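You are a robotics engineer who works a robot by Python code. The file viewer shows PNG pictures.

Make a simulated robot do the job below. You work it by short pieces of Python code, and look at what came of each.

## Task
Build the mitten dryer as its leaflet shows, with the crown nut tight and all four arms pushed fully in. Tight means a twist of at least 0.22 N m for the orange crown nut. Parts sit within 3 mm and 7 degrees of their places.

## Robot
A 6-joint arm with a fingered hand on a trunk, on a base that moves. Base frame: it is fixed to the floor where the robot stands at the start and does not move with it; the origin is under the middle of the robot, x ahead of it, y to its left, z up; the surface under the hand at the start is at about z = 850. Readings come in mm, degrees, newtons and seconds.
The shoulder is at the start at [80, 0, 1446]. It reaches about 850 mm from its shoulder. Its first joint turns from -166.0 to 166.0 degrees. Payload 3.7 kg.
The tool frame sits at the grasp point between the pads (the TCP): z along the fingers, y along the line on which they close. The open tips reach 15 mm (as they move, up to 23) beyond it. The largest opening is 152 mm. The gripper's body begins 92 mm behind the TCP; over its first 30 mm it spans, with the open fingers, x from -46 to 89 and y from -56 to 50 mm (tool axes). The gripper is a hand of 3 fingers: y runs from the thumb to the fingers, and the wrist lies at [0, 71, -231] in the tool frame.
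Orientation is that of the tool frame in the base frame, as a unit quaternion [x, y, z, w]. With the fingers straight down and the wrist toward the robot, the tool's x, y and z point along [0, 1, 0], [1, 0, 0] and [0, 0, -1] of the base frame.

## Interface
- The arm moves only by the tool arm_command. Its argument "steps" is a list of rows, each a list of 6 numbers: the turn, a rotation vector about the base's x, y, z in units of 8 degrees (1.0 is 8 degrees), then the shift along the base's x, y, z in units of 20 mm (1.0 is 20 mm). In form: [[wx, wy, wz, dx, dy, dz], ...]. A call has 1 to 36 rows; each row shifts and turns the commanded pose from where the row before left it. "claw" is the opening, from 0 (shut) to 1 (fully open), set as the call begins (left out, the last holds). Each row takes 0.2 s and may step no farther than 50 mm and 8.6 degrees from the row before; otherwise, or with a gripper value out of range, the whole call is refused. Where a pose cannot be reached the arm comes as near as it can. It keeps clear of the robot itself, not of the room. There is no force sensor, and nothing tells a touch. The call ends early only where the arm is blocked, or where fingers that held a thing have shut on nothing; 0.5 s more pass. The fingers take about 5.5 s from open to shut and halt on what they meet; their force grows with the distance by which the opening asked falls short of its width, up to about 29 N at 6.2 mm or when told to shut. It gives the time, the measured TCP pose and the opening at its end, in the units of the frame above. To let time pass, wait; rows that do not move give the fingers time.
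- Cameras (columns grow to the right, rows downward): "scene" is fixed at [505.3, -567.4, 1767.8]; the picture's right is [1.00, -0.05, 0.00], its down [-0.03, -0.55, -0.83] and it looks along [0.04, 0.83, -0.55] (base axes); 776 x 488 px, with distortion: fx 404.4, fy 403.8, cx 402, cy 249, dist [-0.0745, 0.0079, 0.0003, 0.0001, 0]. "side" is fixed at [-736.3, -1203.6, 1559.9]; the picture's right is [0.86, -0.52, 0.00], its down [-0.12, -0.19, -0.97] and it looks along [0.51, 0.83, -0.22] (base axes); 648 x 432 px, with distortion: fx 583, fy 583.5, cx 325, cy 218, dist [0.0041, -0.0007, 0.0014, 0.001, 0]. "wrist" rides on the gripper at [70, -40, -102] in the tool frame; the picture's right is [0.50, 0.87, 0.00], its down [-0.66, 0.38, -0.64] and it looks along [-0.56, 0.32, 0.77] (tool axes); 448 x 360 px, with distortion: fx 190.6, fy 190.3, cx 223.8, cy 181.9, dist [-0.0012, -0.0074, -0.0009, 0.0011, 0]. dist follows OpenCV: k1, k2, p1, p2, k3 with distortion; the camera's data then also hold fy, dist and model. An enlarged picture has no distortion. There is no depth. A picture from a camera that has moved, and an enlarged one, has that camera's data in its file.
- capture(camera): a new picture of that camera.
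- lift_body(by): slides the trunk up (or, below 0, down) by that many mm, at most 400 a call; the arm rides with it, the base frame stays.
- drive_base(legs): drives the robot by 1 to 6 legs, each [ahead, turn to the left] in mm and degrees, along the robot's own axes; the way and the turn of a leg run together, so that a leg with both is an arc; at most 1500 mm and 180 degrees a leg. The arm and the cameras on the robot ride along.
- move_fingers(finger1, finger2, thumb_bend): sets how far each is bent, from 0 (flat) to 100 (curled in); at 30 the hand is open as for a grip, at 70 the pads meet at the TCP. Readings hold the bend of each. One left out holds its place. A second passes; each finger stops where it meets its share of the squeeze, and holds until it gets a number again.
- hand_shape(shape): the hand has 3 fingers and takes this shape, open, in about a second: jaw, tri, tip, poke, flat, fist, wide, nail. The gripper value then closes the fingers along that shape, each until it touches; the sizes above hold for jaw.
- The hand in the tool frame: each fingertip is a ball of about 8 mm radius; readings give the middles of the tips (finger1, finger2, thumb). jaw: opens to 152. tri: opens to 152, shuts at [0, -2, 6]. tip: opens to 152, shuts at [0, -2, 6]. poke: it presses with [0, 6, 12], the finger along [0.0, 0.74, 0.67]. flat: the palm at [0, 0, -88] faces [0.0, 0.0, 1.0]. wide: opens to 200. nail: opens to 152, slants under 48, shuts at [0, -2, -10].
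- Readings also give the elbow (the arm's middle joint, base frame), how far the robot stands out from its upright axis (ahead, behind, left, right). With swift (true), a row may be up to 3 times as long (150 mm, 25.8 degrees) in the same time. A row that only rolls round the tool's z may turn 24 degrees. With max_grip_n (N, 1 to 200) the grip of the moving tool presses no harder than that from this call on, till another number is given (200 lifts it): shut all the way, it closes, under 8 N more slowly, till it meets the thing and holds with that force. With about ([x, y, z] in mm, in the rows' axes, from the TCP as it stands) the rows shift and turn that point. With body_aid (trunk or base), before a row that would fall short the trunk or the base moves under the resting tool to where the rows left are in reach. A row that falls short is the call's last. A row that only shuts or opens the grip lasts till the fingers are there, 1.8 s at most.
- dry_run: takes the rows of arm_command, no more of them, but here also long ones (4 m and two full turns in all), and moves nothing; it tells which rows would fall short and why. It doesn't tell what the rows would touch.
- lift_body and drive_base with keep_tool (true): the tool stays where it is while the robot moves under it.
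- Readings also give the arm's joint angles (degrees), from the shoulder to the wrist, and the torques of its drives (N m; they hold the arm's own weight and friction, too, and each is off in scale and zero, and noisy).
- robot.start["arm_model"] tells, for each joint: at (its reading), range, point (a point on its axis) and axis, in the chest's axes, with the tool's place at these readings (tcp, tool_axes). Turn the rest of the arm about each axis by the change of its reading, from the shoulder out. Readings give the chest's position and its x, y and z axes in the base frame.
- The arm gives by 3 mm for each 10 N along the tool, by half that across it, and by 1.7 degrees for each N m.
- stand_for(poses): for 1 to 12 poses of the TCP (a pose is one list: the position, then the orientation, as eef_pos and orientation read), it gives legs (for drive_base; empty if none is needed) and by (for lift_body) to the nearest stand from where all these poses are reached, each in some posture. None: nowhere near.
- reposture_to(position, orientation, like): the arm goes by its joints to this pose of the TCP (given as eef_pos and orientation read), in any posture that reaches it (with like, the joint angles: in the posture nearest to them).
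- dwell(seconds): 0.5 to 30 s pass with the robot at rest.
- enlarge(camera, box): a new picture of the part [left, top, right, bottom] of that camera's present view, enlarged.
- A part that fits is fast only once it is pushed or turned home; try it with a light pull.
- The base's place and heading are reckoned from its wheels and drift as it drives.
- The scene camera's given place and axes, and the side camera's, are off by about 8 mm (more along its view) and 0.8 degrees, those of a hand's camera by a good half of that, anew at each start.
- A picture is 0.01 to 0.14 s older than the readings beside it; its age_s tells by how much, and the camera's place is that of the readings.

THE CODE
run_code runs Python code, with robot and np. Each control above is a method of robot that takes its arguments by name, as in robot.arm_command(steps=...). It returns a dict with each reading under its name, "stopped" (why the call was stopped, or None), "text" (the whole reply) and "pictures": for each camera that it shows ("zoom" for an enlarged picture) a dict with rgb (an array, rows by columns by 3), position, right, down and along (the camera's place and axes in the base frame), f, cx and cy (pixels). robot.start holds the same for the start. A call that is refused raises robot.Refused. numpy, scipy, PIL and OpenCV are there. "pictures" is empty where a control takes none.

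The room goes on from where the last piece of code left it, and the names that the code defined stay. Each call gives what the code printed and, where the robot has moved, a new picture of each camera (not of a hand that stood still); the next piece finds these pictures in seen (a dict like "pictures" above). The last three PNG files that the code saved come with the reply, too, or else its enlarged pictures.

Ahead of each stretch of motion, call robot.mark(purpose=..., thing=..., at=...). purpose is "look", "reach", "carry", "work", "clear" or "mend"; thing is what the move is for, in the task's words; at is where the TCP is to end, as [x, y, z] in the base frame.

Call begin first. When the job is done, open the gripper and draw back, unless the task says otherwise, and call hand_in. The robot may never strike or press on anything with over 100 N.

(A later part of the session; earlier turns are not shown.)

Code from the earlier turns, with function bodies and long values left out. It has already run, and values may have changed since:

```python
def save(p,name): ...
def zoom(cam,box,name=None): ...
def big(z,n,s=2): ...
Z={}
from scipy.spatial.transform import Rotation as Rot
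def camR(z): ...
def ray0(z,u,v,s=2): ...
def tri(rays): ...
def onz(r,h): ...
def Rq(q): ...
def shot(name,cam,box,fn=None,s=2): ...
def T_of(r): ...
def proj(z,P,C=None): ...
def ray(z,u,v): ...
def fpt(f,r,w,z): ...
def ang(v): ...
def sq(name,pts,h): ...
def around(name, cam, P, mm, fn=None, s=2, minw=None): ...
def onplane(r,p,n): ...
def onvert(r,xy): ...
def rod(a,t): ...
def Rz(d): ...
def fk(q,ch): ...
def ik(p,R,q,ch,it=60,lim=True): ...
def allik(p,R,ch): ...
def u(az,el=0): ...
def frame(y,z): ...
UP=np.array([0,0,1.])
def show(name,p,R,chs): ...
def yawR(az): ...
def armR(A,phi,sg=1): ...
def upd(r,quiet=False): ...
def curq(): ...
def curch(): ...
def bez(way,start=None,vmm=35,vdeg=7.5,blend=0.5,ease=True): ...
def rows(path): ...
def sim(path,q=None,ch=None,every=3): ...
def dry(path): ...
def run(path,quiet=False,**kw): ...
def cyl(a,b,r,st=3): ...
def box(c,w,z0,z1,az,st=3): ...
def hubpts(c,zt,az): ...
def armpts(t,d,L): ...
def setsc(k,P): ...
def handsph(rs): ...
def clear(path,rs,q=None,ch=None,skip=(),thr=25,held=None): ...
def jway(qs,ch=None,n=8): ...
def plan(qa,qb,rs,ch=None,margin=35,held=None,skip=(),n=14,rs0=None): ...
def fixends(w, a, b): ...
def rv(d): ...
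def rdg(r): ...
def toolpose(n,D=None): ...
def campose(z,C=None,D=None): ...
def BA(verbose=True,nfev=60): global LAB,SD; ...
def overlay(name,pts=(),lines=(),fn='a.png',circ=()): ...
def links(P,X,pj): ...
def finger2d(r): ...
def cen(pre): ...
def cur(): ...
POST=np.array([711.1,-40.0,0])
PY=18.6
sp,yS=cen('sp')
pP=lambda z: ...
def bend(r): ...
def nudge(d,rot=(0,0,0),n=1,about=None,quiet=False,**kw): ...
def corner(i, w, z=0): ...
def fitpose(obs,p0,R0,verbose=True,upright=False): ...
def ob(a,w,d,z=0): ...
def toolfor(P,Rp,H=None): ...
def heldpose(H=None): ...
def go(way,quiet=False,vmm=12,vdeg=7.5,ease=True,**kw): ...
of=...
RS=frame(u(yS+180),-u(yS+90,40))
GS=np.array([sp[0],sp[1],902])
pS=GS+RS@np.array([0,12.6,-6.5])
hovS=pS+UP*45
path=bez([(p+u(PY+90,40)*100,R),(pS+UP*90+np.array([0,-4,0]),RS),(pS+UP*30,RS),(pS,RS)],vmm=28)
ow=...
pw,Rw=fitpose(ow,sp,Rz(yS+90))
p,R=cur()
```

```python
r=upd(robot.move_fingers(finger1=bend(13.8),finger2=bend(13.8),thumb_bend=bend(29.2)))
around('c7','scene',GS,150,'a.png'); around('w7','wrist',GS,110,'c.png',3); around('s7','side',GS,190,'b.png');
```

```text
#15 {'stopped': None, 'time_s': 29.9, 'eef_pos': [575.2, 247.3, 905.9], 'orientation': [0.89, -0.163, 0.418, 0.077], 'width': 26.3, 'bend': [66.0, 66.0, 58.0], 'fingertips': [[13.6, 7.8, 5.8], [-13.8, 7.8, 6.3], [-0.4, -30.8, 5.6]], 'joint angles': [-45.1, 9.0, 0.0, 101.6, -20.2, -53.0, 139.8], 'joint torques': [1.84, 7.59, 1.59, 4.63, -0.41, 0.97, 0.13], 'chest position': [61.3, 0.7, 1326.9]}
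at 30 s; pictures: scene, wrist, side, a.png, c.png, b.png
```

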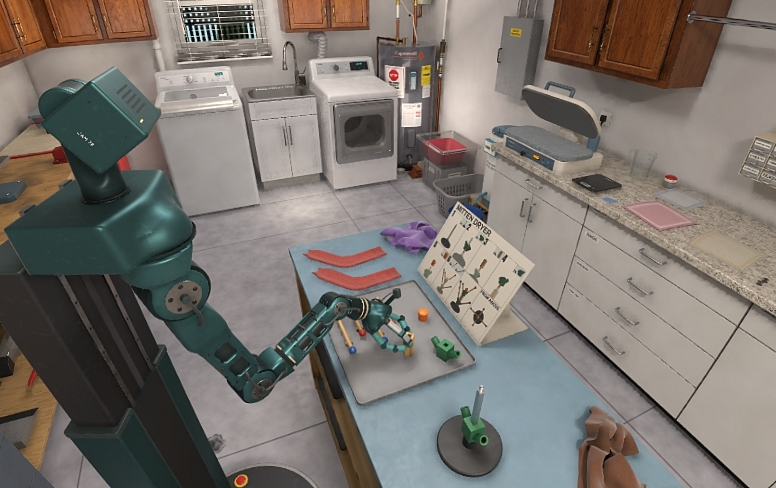

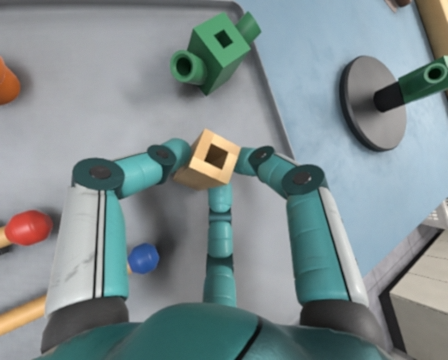

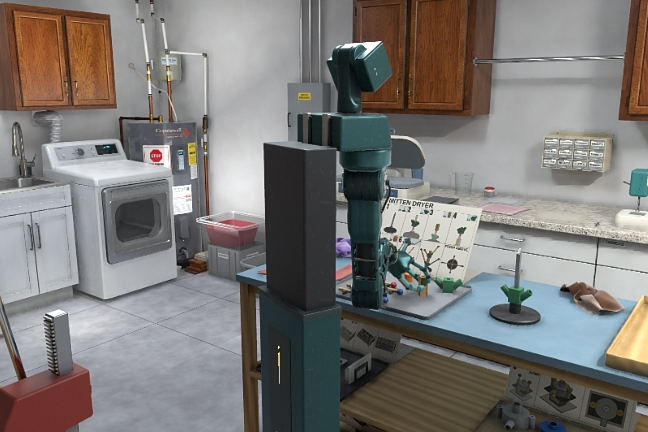

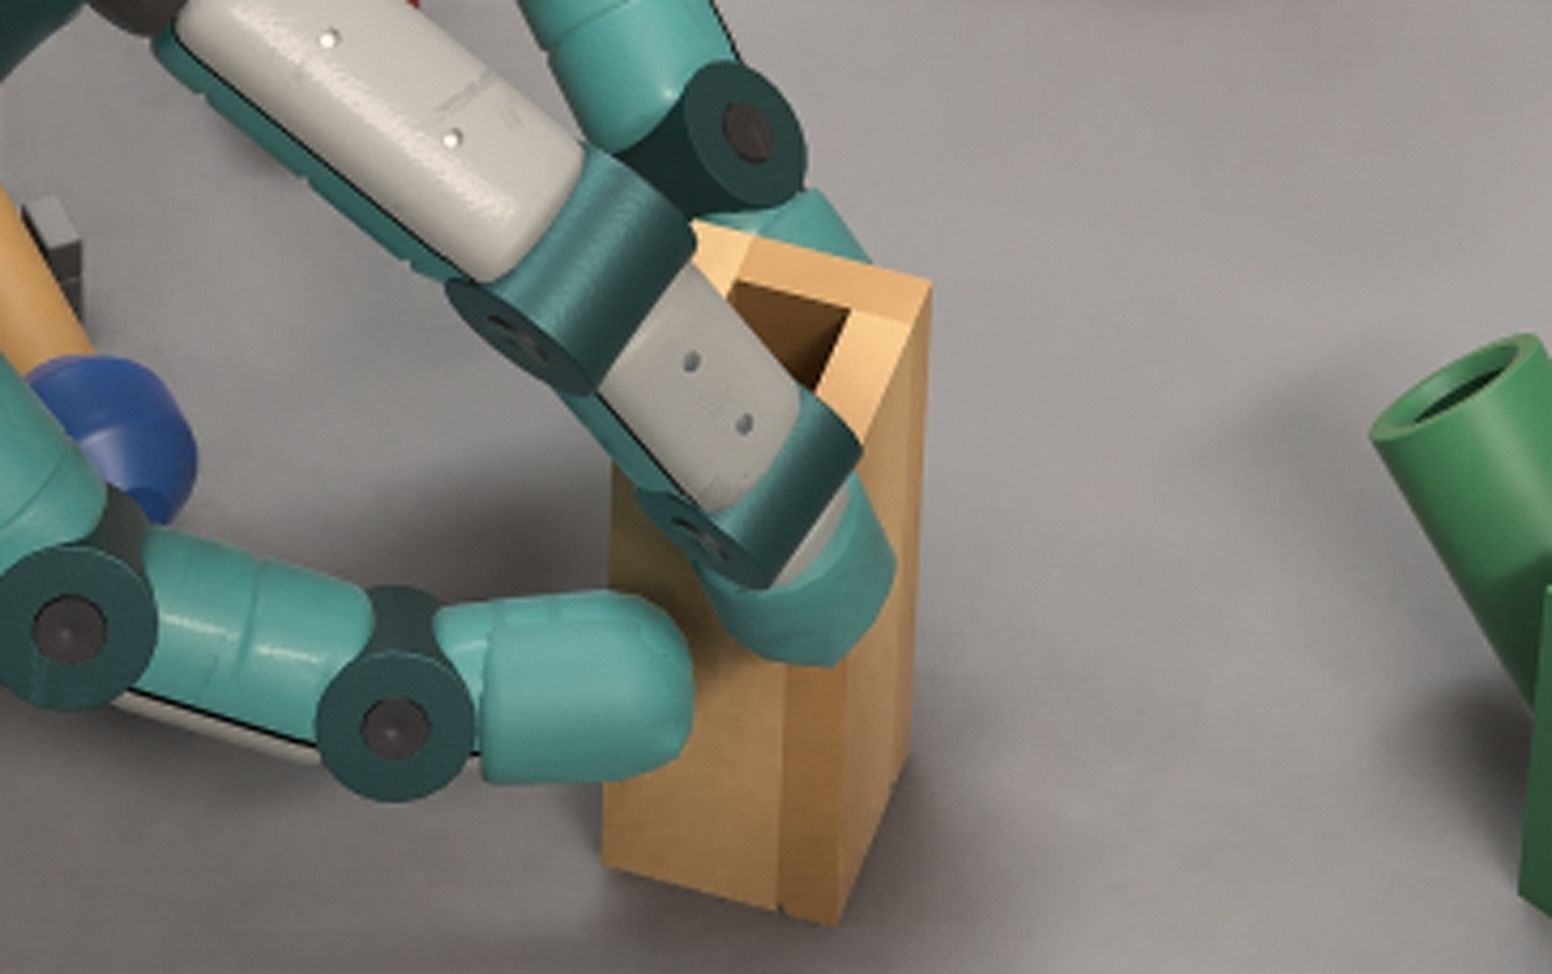

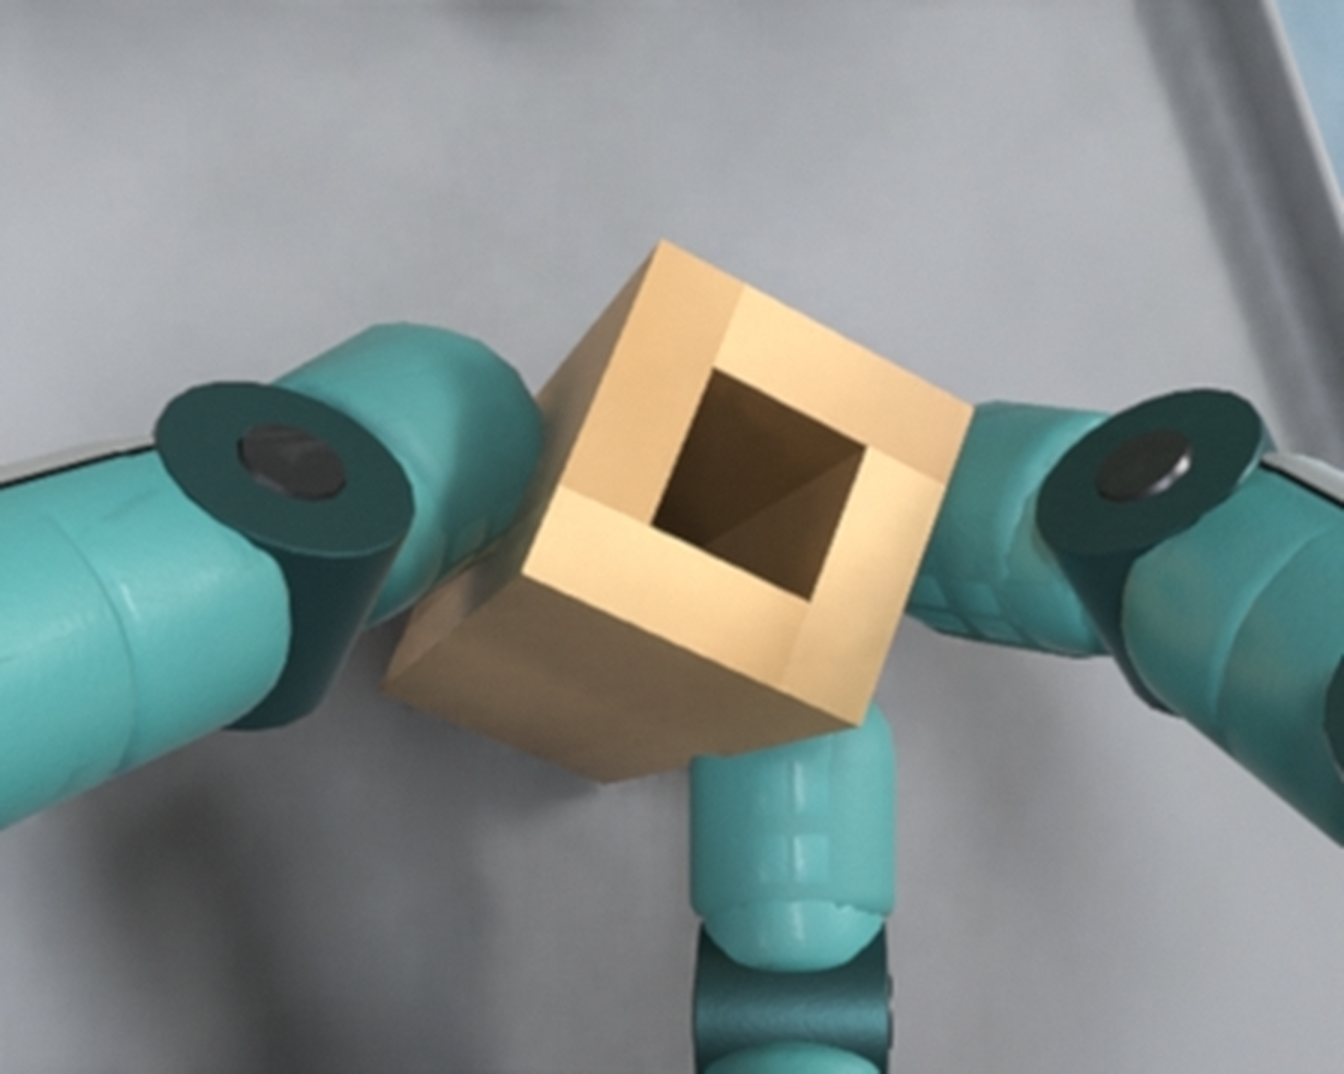

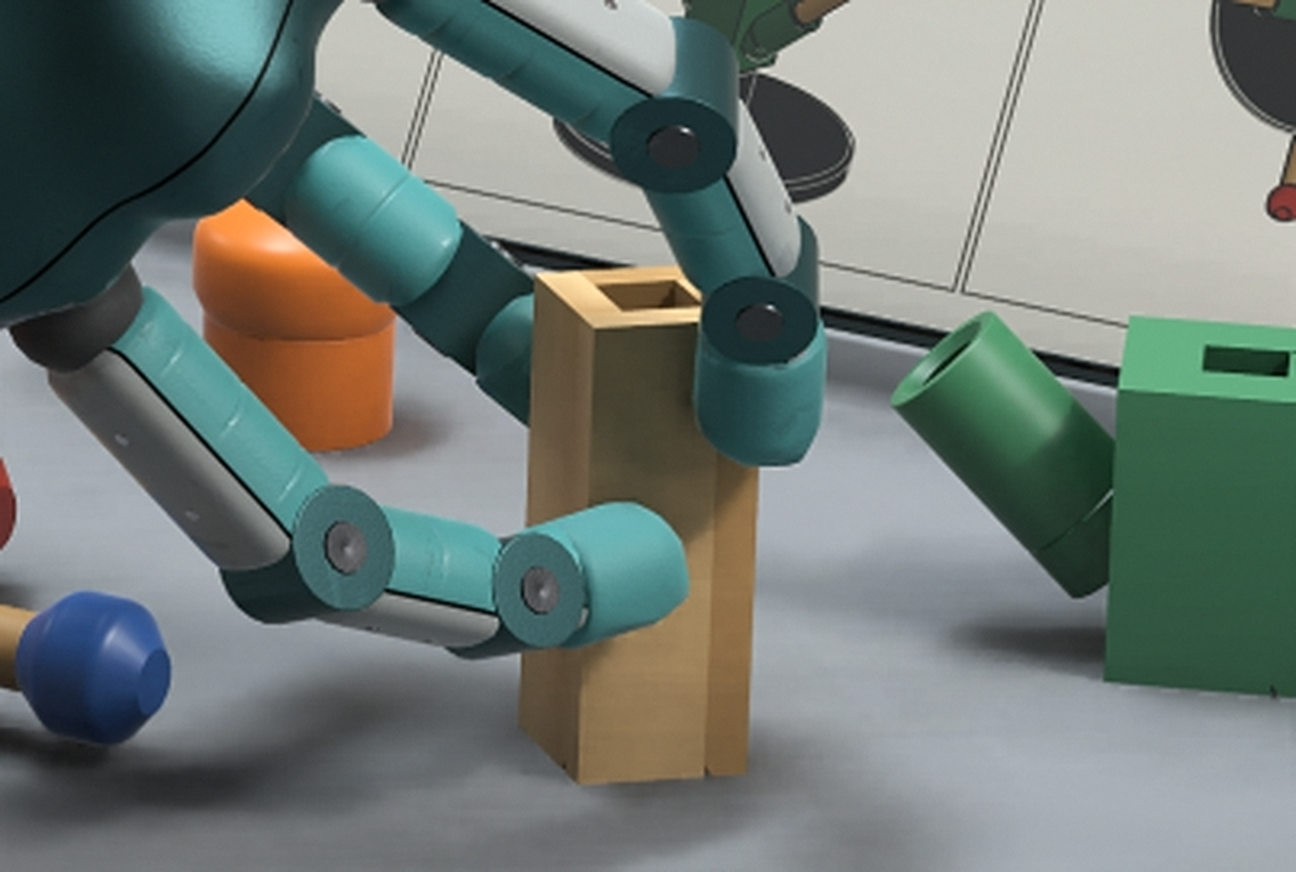

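```python
r=upd(robot.move_fingers(finger1=bend(11.5),finger2=bend(11.5),thumb_bend=bend(27.5)))
around('w7','wrist',GS,110,'c.png',3); around('s7','side',GS,190,'b.png');
```

```text
#16 {'stopped': None, 'time_s': 31.0, 'eef_pos': [575.2, 247.4, 906.2], 'orientation': [0.89, -0.163, 0.419, 0.078], 'width': 24.5, 'bend': [67.0, 67.0, 59.0], 'fingertips': [[12.2, 7.0, 8.4], [-12.4, 7.2, 7.3], [0.3, -30.7, 6.5]], 'joint angles': [-45.2, 9.0, 0.0, 101.6, -20.3, -53.0, 139.8], 'joint torques': [1.76, 7.3, 1.6, 4.47, -0.32, 0.82, 0.2], 'chest position': [61.2, 0.6, 1326.9]}
at 31 s; pictures: scene, wrist, side, c.png, b.png
```

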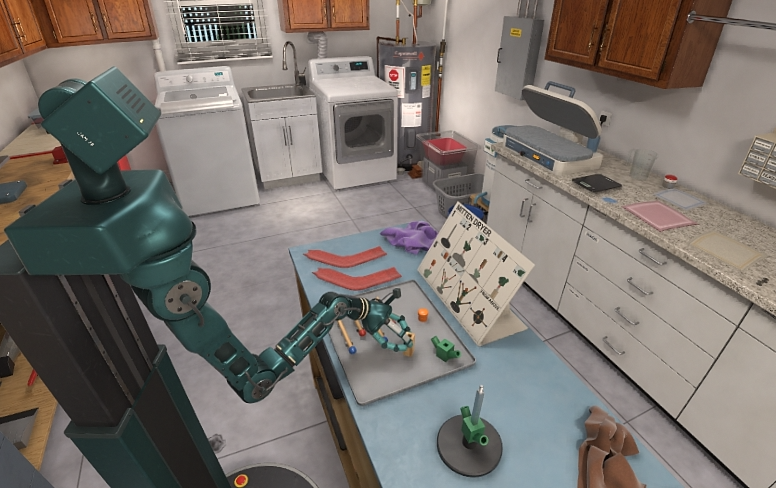

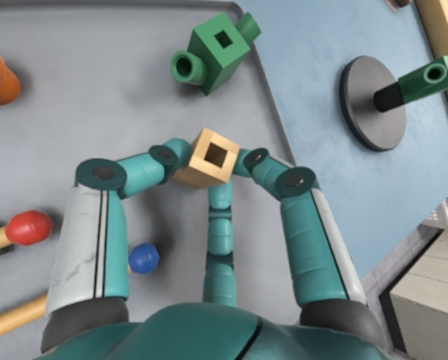

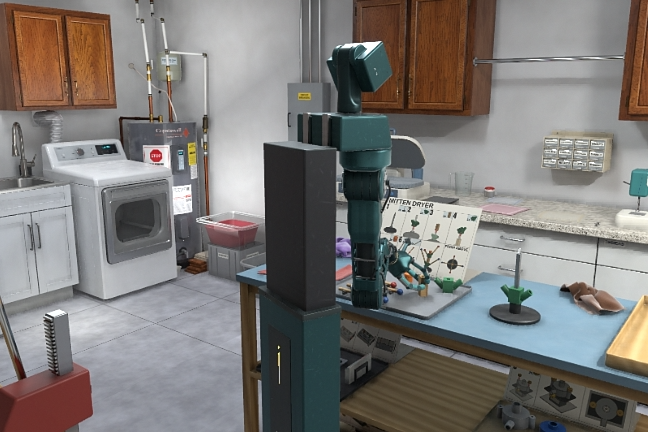

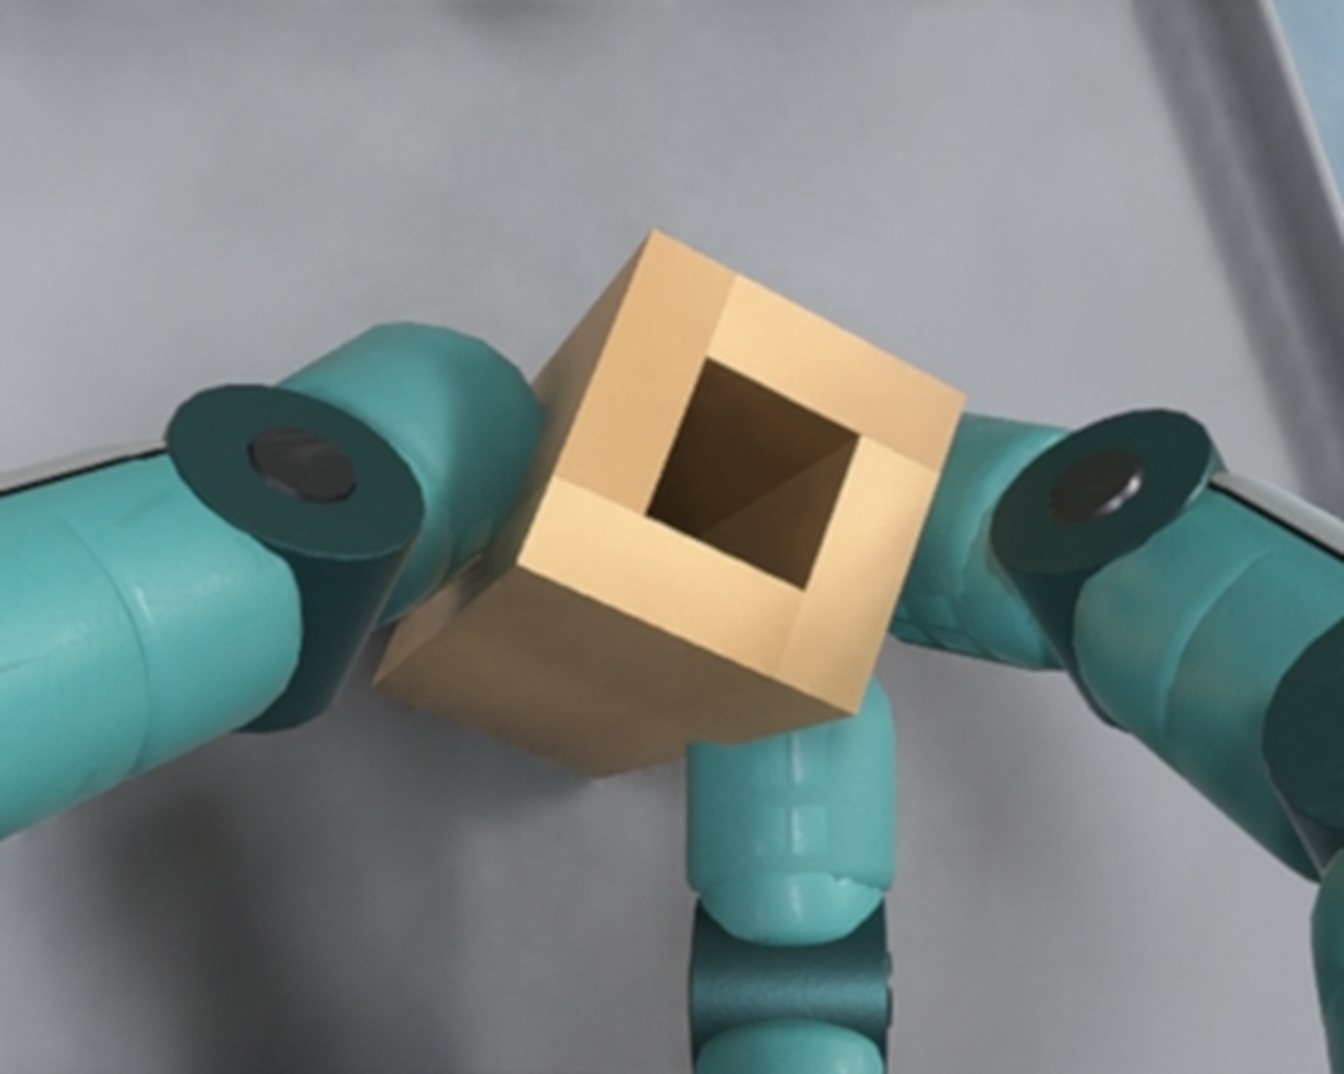

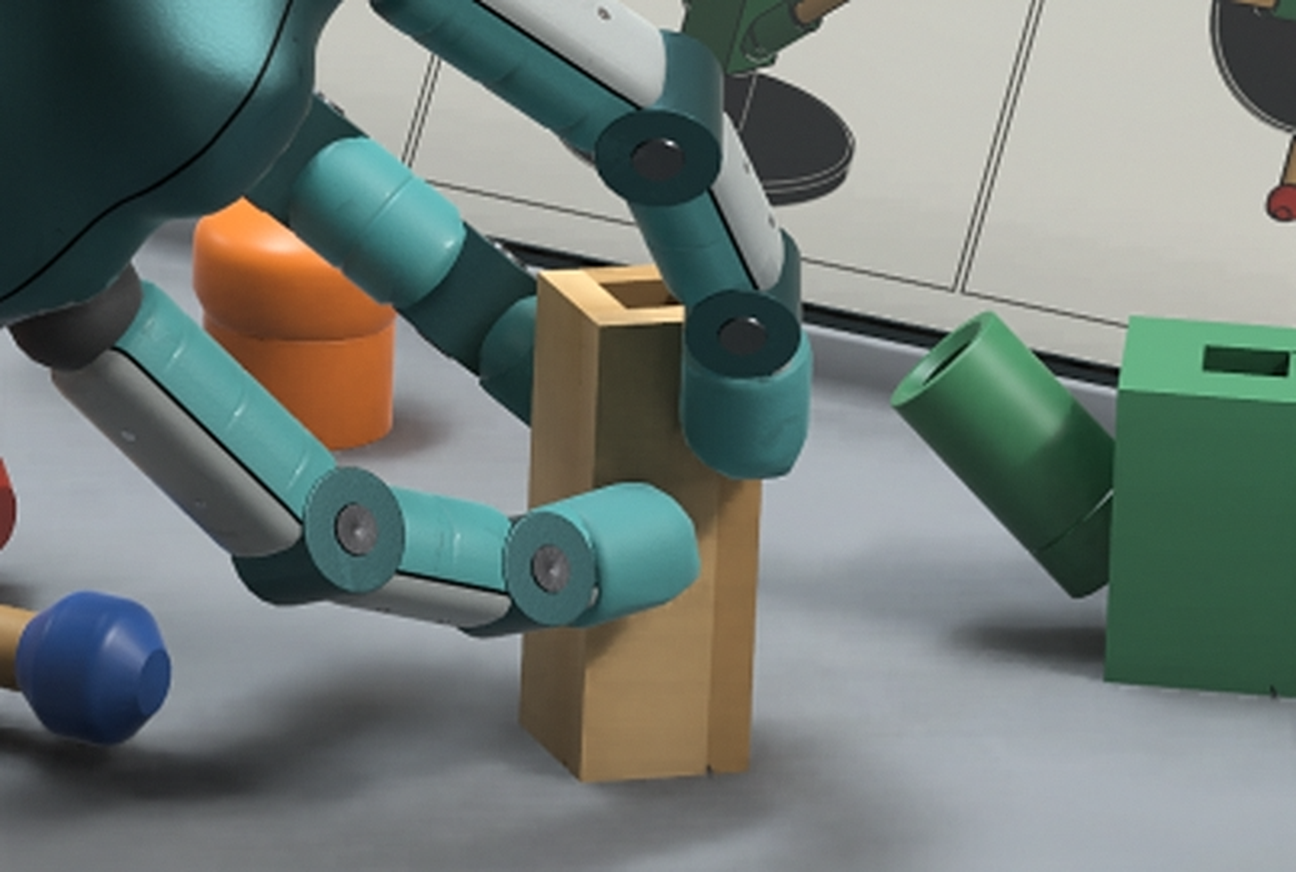

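```python
ow=ob('w7',26,{1:(516,564),2:(653,228),3:(966,396),4:(856,714)})+ob('w7',12.5,{1:(645,514),2:(707,356),3:(860,434),4:(806,591)})+ob('w7',26,{1:(373,684),4:(598,778)},-69.7)
pw,Rw=fitpose(ow,sp,Rz(yS+90)); p,R=cur(); HELD=(R.T@(pw-p),R.T@Rw)
setsc('spacer',None)
hp=box([0,0],26,-70,0,0)[::25]@HELD[1].T+HELD[0]
tp,tR=toolfor(POST+UP*1153,Rz(PY+90))
robot.mark(purpose='carry',thing='wooden spacer',at=toolfor(POST+UP*1015.3,Rz(PY+90))[0].round(1).tolist())
path=bez([(p+np.array([8,-20,130]),rv([0,0,-8])@R),(tp+UP*45+np.array([-20,40,0]),tR),(tp+UP*30,tR,.4),(tp,tR)],vmm=32); print(sim(path,every=0)); clear(path,(13,13,31),held=hp,thr=40)
r=run(path)
ph,Rh=heldpose()
around('c8','scene',ph-UP*40,150,'a.png'); around('s8','side',ph-UP*50,190,'b.png');
```

```text
pose [585.79 256.78 923.87] yaw 158.97 axis tilt [-0.13 -0.02] rms 0.48 sd [0.09 0.11 0.29 0.1  0.1  0.17]
(array([-13.88,  42.43,  99.51, -32.12, -87.79, 140.05]), np.float64(0.004767382324172424))
clear: {'post': (10.3, 'held', 17), 'table': (1.3, 'held', 0), 'b2': (35.1, 'f2', 0)}
#17 {'stopped': None, 'time_s': 34.9, 'eef_pos': [697.1, -37.9, 1135.4], 'orientation': [0.737, -0.528, 0.343, 0.247], 'width': 24.3, 'bend': [67.0, 67.0, 59.0], 'fingertips': [[12.2, 7.0, 8.4], [-12.4, 7.2, 7.3], [0.3, -30.7, 6.5]], 'joint angles': [-13.8, 42.7, 0.0, 99.5, -32.0, -88.1, 140.3], 'joint torques': [2.19, 13.16, 1.18, 4.1, -0.24, 1.11, 0.1], 'chest position': [61.3, 0.8, 1326.9]}
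  off by [-0.13 -0.55  0.08] [ 0.36  0.   -0.17]
at 35 s; pictures: scene, wrist, side, a.png, b.png
```

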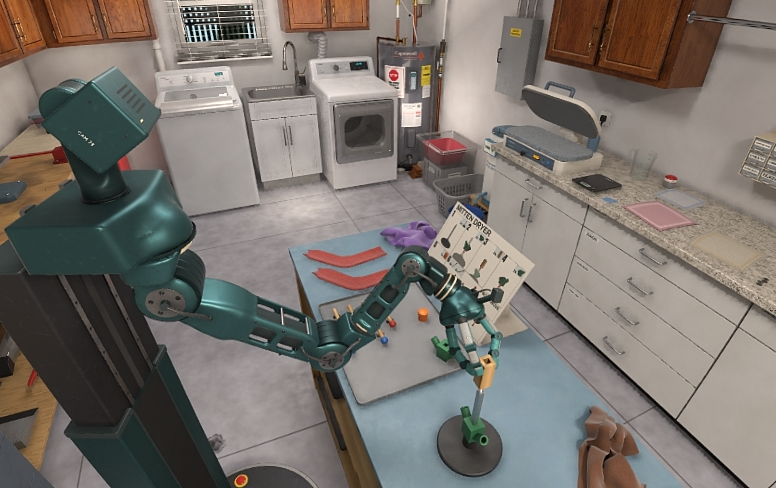

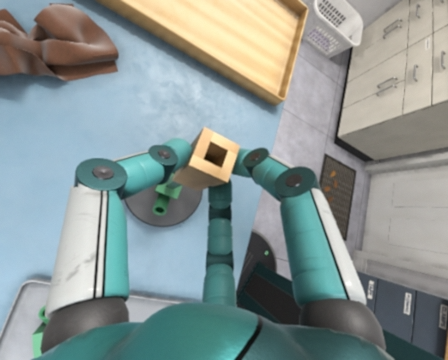

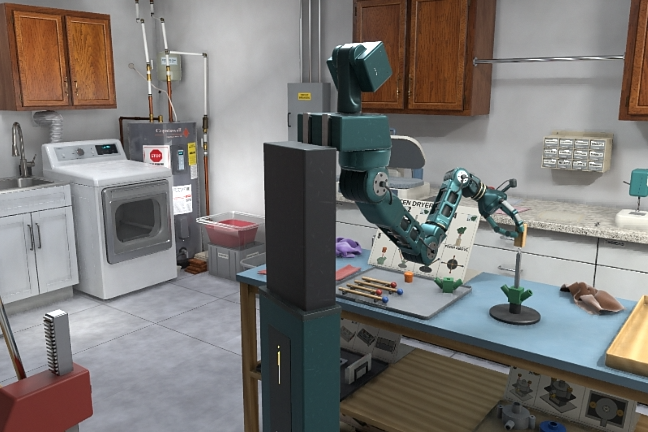

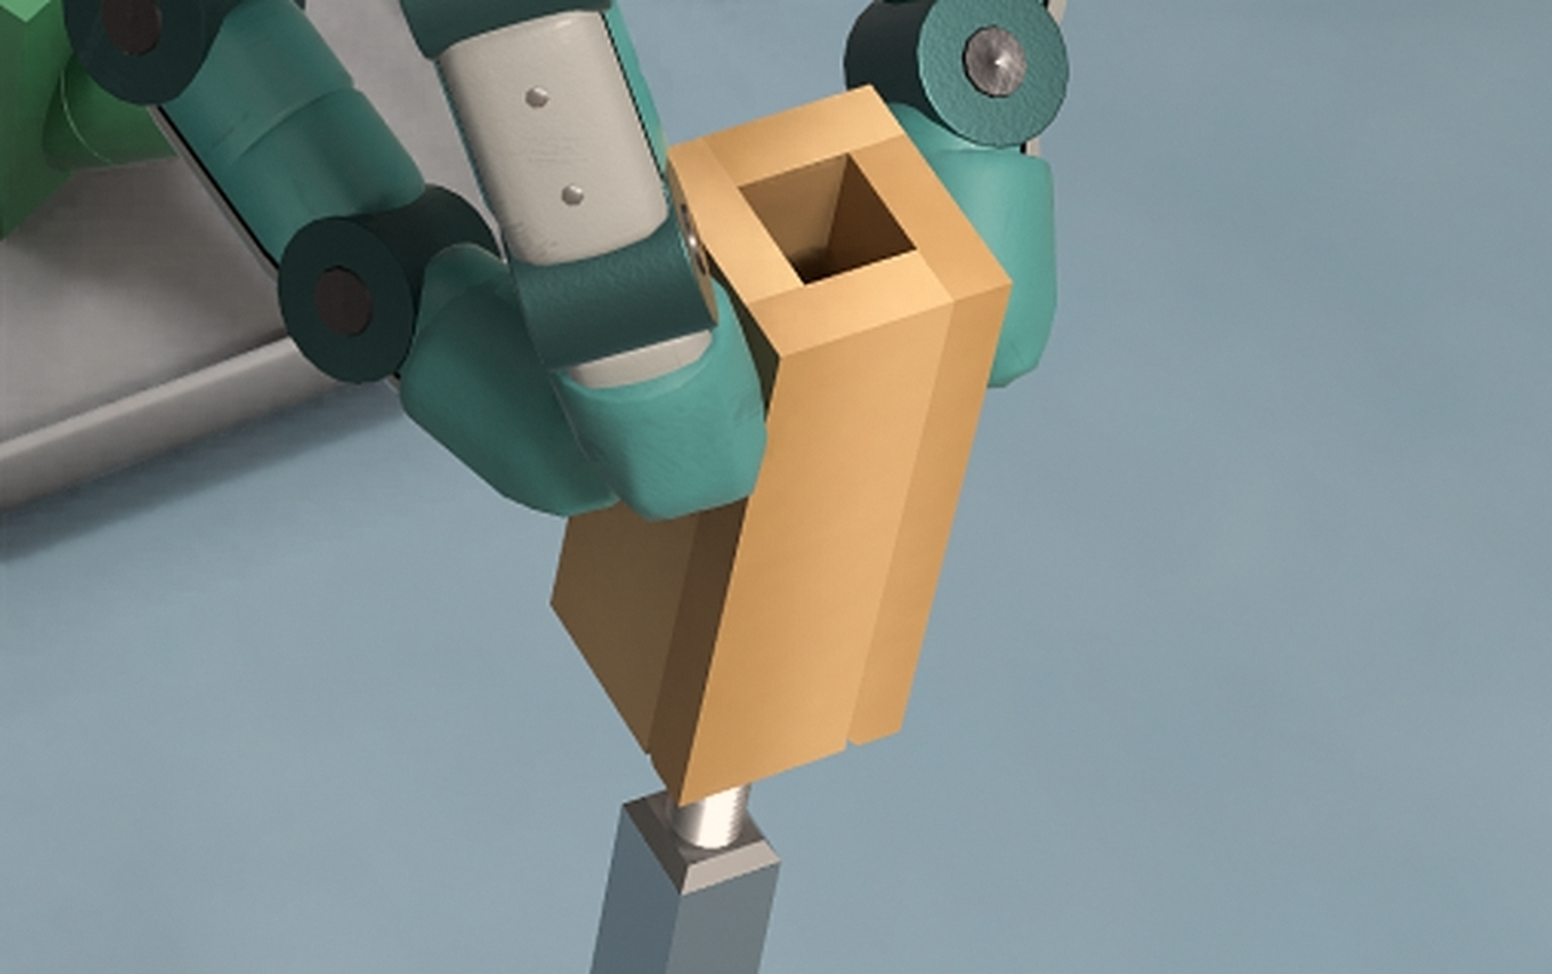

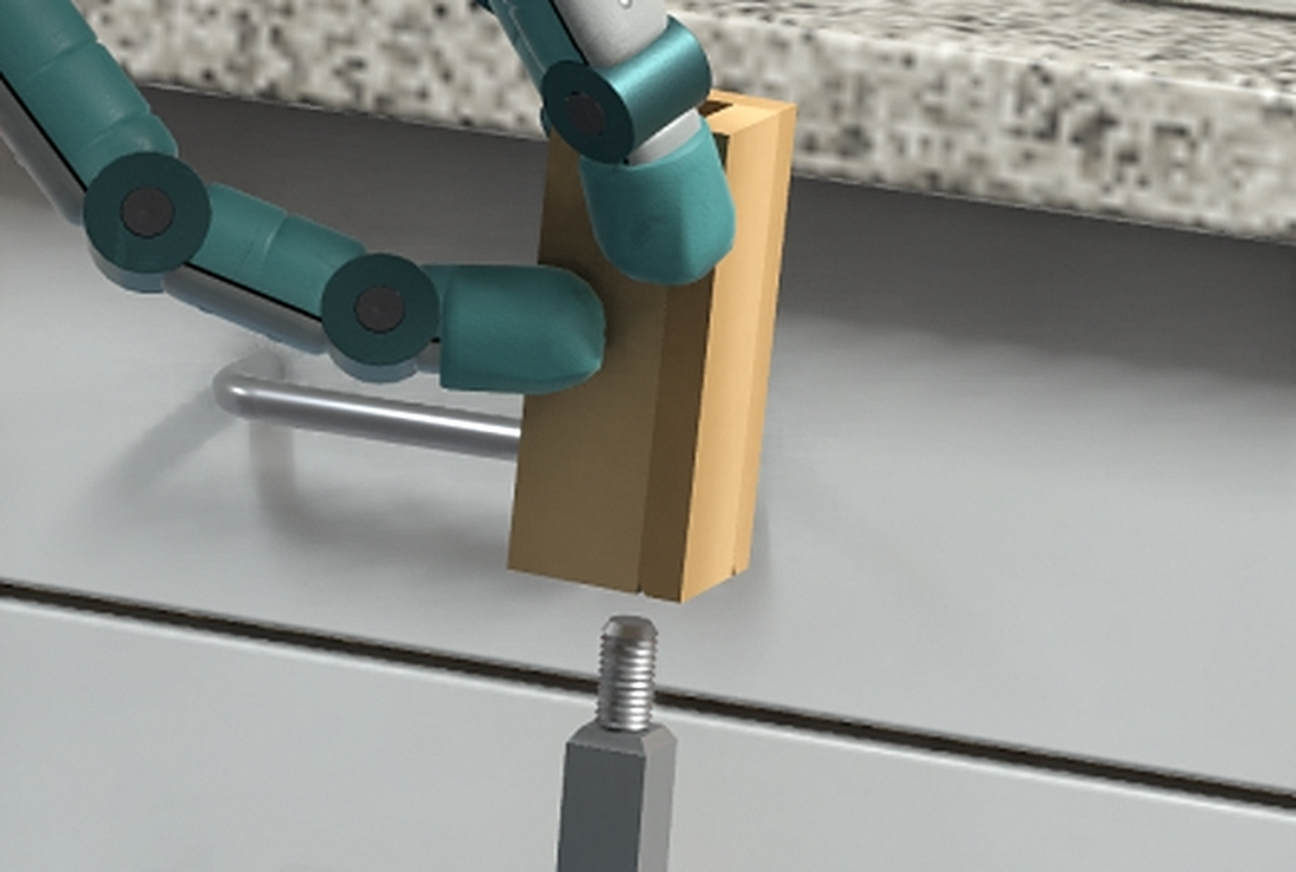

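```python
of=ob('c8',26,{1:(869,84),2:(1013,283),3:(780,357),4:(666,150)})+ob('c8',12.5,{1:(848,152),2:(917,249),3:(805,285),4:(738,187)})+ob('c8',26,{4:(550,603),3:(679,807),2:(901,731)},-69.8)+ob('s8',26,{3:(729,136),2:(797,105)})+ob('s8',26,{4:(508,569),3:(681,603),2:(749,569)},-69.8)
ph,Rh=fitpose(of,*heldpose()); print('bottom off',ph-Rh[:,2]*70-POST,'pred',heldpose()[0])
pp_,Rp_=fitpose(ob('c8',12,{4:(623,805),3:(682,896),2:(781,861)})+ob('s8',12,{4:(566,743),3:(644,756),2:(677,739)}),POST+UP*1056.6,Rz(PY+90),upright=True)
```

```text
pose [ 711.63  -40.66 1152.49] yaw 108.08 axis tilt [ 0.98 -1.21] rms 2.64 sd [0.06 0.1  0.1  0.09 0.08 0.17]
bottom off [  -0.67    0.82 1082.52] pred [ 710.97  -40.7  1153.06]
pose [ 711.23  -39.62 1056.51] yaw 108.40 axis tilt [-0.  0.] rms 0.66 sd [0.11 0.13 0.13 0.01 0.01 0.61]
at 35 s; pictures: none, as the robot has not moved
```

```python
for m,a,u_,v in of: print(a,m,proj(Z[a],ph+Rh@m)-[u_,v])
around('w8','wrist',ph-UP*22,100,'c.png',3);
```

```text
c8 [ 13. -13.   0.] [5.13 0.65]
c8 [-13. -13.   0.] [ 1.44 -0.56]
c8 [-13.  13.   0.] [ 2.69 -2.07]
c8 [13. 13.  0.] [-19.25   3.26]
c8 [ 6.25 -6.25  0.  ] [3.01 0.97]
c8 [-6.25 -6.25  0.  ] [ 0.93 -0.47]
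c8 [-6.25  6.25  0.  ] [ 2.06 -2.12]
c8 [6.25 6.25 0.  ] [ 3.16 -0.57]
c8 [ 13.   13.  -69.8] [ 1.47 -0.46]
c8 [-13.   13.  -69.8] [-0.62 -1.68]
c8 [-13.  -13.  -69.8] [-1.11  0.85]
s8 [-13.  13.   0.] [ 0.79 -0.14]
s8 [-13. -13.   0.] [1.48 1.53]
s8 [ 13.   13.  -69.8] [-0.5   0.06]
s8 [-13.   13.  -69.8] [-0.1   0.34]
s8 [-13.  -13.  -69.8] [0.54 0.24]
at 35 s; pictures: c.png
```

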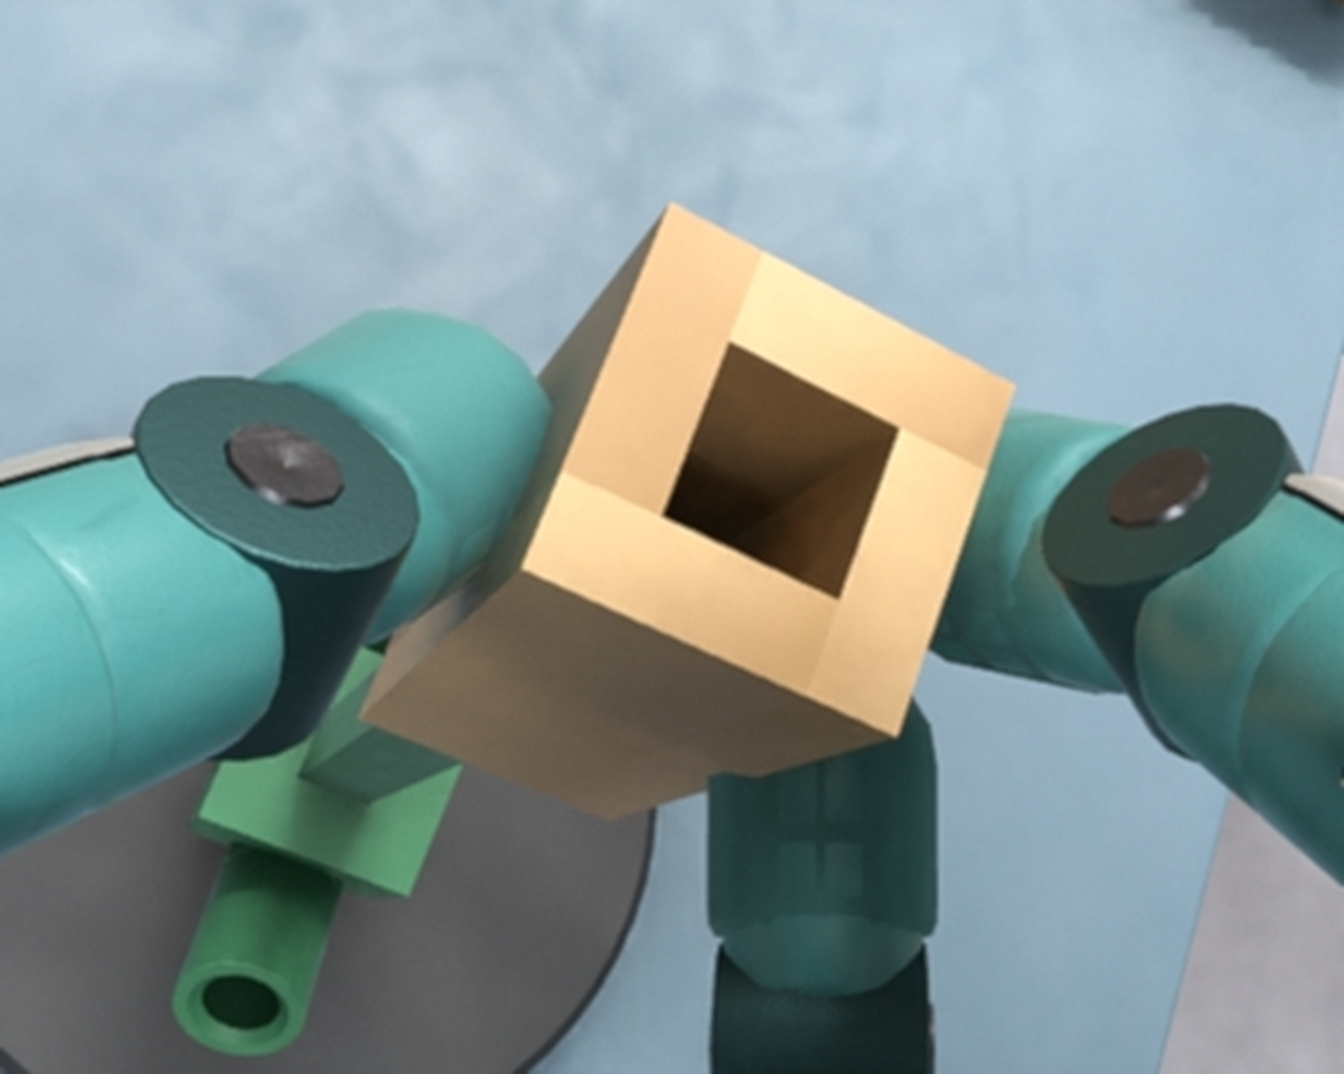

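```python
del of[3]; ph,Rh=fitpose(of,ph,Rh); POST=np.array([711.15,-39.8,0])
def align_down(ph,Rh,hgt,yaw,drops,**kw):
    p,R=cur(); c=ph-Rh[:,2]*hgt; dR=Rz(yaw)@Rh.T; d=POST-c; d[2]=0; print('shift',d,'turn',np.degrees(Rot.from_matrix(dR).as_rotvec()),'bottom',c[2])
    p1=c+dR@(p-c)+d
    return run([(p,R)]+[(p1-UP*h,dR@R) for h in drops],**kw)
r=align_down(ph,Rh,70,PY+89.8,(2,6,11,16,21,25,29,33,38))
ph,Rh=heldpose()
around('c8','scene',ph-UP*40,150,'a.png'); around('s8','side',ph-UP*50,190,'b.png');
```

```text
pose [ 711.31  -40.8  1152.57] yaw 108.42 axis tilt [ 0.77 -1.29] rms 0.54 sd [0.07 0.1  0.1  0.09 0.08 0.18]
shift [ 0.78 -0.58  0.  ] turn [-1.3  -0.77 -0.03] bottom 1082.5909818628525
#18 {'stopped': None, 'time_s': 36.9, 'eef_pos': [698.7, -37.6, 1097.4], 'orientation': [0.731, -0.524, 0.355, 0.254], 'width': 24.3, 'bend': [67.0, 67.0, 59.0], 'fingertips': [[12.2, 7.0, 8.4], [-10.9, 7.1, 6.9], [0.3, -30.7, 6.5]], 'joint angles': [-14.4, 37.8, 0.0, 97.6, -33.8, -81.7, 143.4], 'joint torques': [2.11, 12.39, 1.38, 3.65, -0.57, 1.02, 0.08], 'chest position': [61.3, 0.7, 1326.9]}
  off by [ 1.17 -0.17 -0.45] [-0.3   0.09  0.06]
at 37 s; pictures: scene, wrist, side, a.png, b.png
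```

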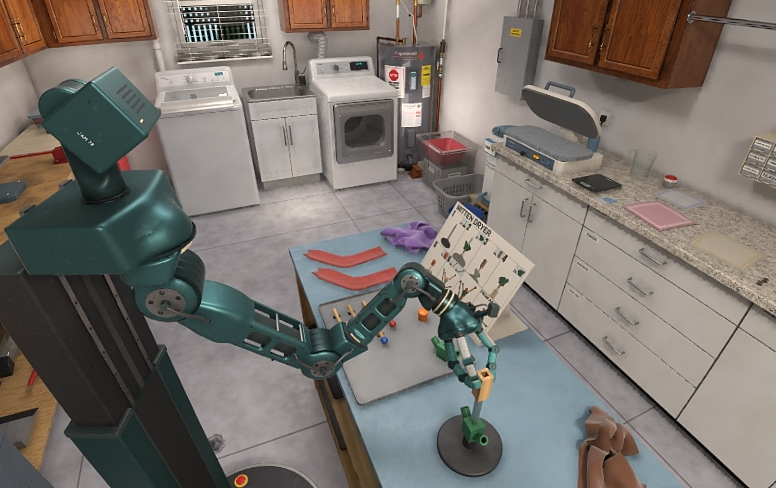

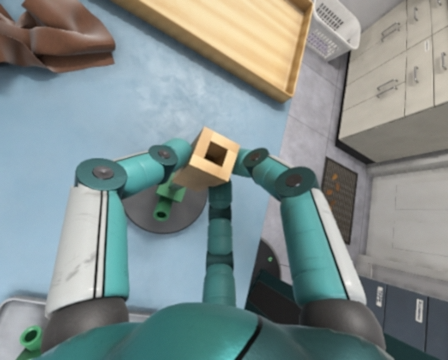

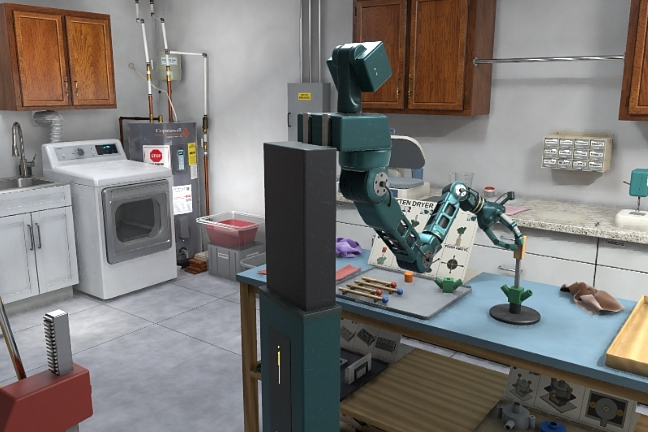

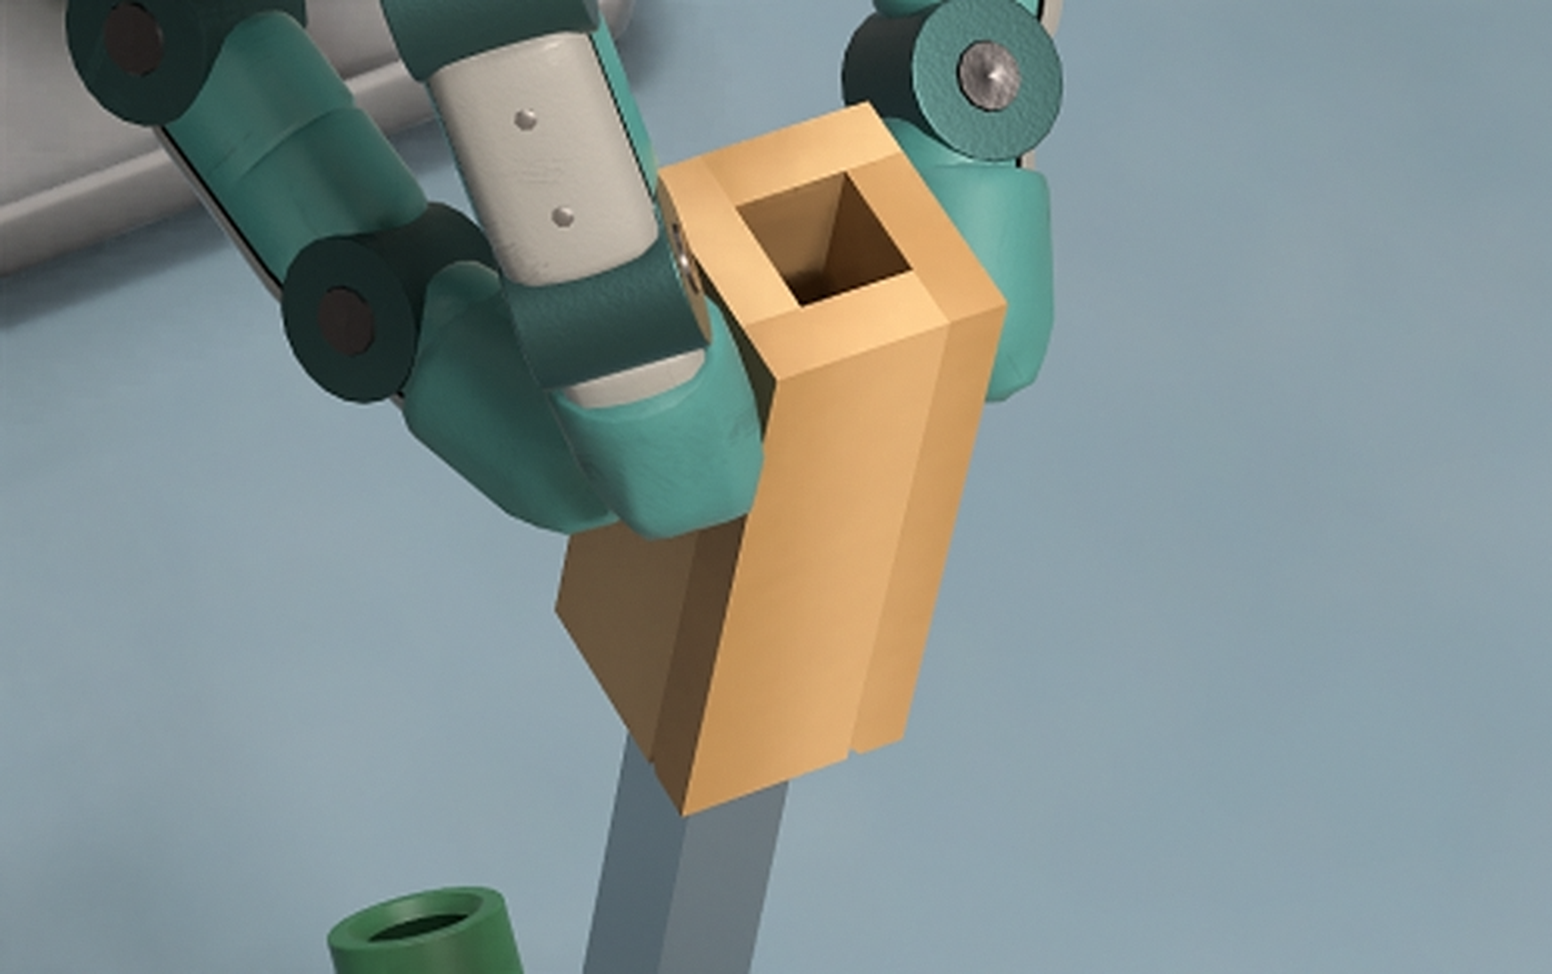

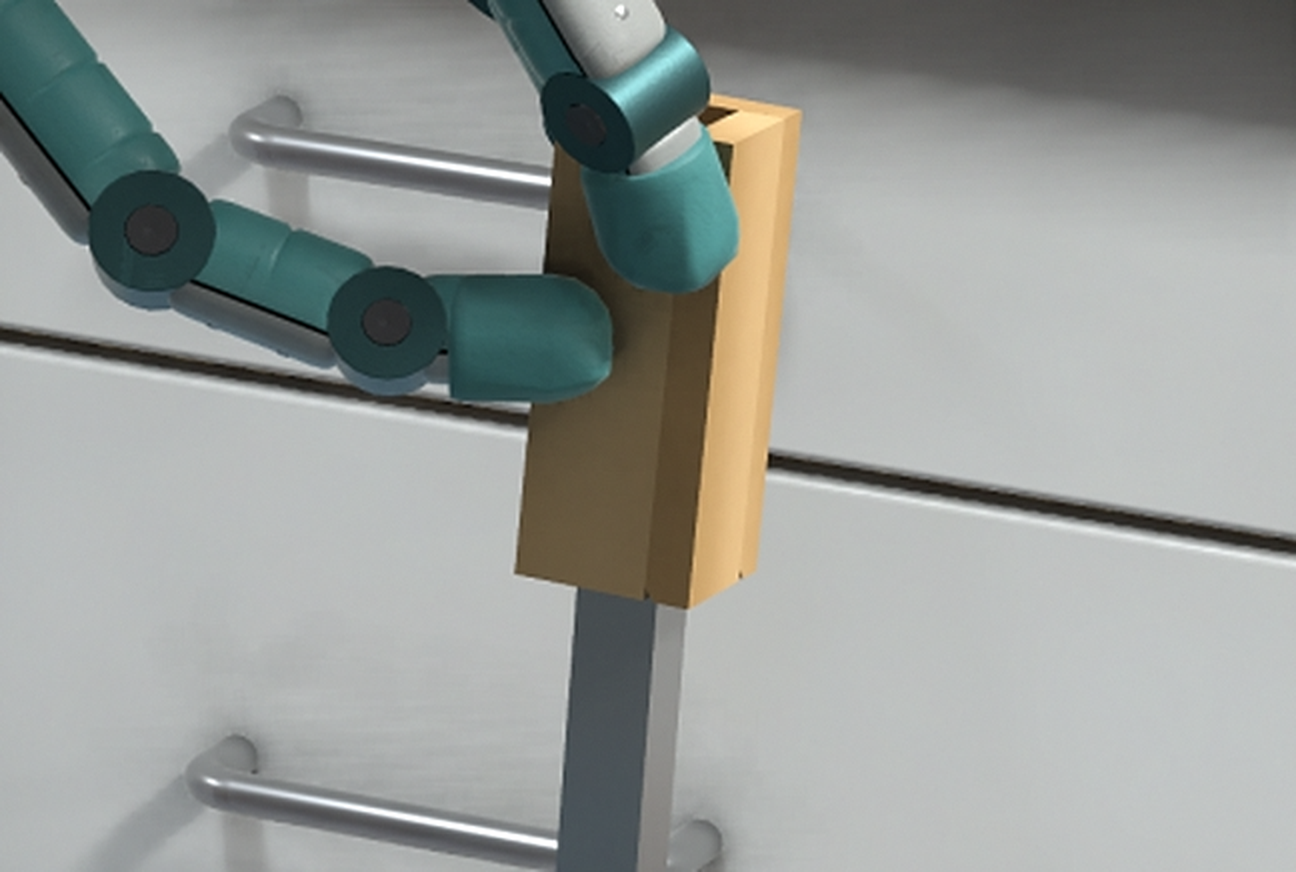

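```python
of=ob('c8',26,{1:(866,101),2:(1007,304),3:(778,381)})+ob('c8',26,{4:(554,610),3:(682,817),2:(903,739)},-69.8)+ob('s8',26,{3:(734,145),2:(802,111)})+ob('s8',26,{4:(514,573),3:(689,609),2:(756,572)},-69.8)
ph,Rh=fitpose(of,*heldpose()); d=ph[2]-69.8-945.8
r=align_down(ph,Rh,70,PY+89.8,list(np.array([.04,.11,.21,.32,.43,.54,.65,.76,.86,.93,.975,1])*d))
around('c8','scene',POST+UP*975,200,'a.png'); around('s8','side',POST+UP*975,260,'b.png');
```

```text
pose [ 711.88  -41.21 1113.73] yaw 108.58 axis tilt [ 0.47 -1.16] rms 0.41 sd [0.09 0.12 0.1  0.1  0.1  0.19]
shift [-0.15 -0.    0.  ] turn [-1.16 -0.47 -0.18] bottom 1043.7447849403118
#19 {'stopped': None, 'time_s': 39.7, 'eef_pos': [697.9, -37.5, 998.9], 'orientation': [0.727, -0.523, 0.362, 0.258], 'width': 24.5, 'bend': [67.0, 67.0, 59.0], 'fingertips': [[12.2, 7.0, 8.4], [-12.4, 6.6, 6.9], [0.3, -30.7, 6.5]], 'joint angles': [-14.8, 29.2, 0.0, 88.9, -37.8, -67.3, 153.7], 'joint torques': [2.07, 10.78, 1.68, 4.48, -0.7, 0.82, 0.13], 'chest position': [61.3, 0.8, 1326.9]}
  off by [-0.27 -1.01 -0.05] [0.16 0.   0.1 ]
at 40 s; pictures: scene, wrist, side, a.png, b.png
```

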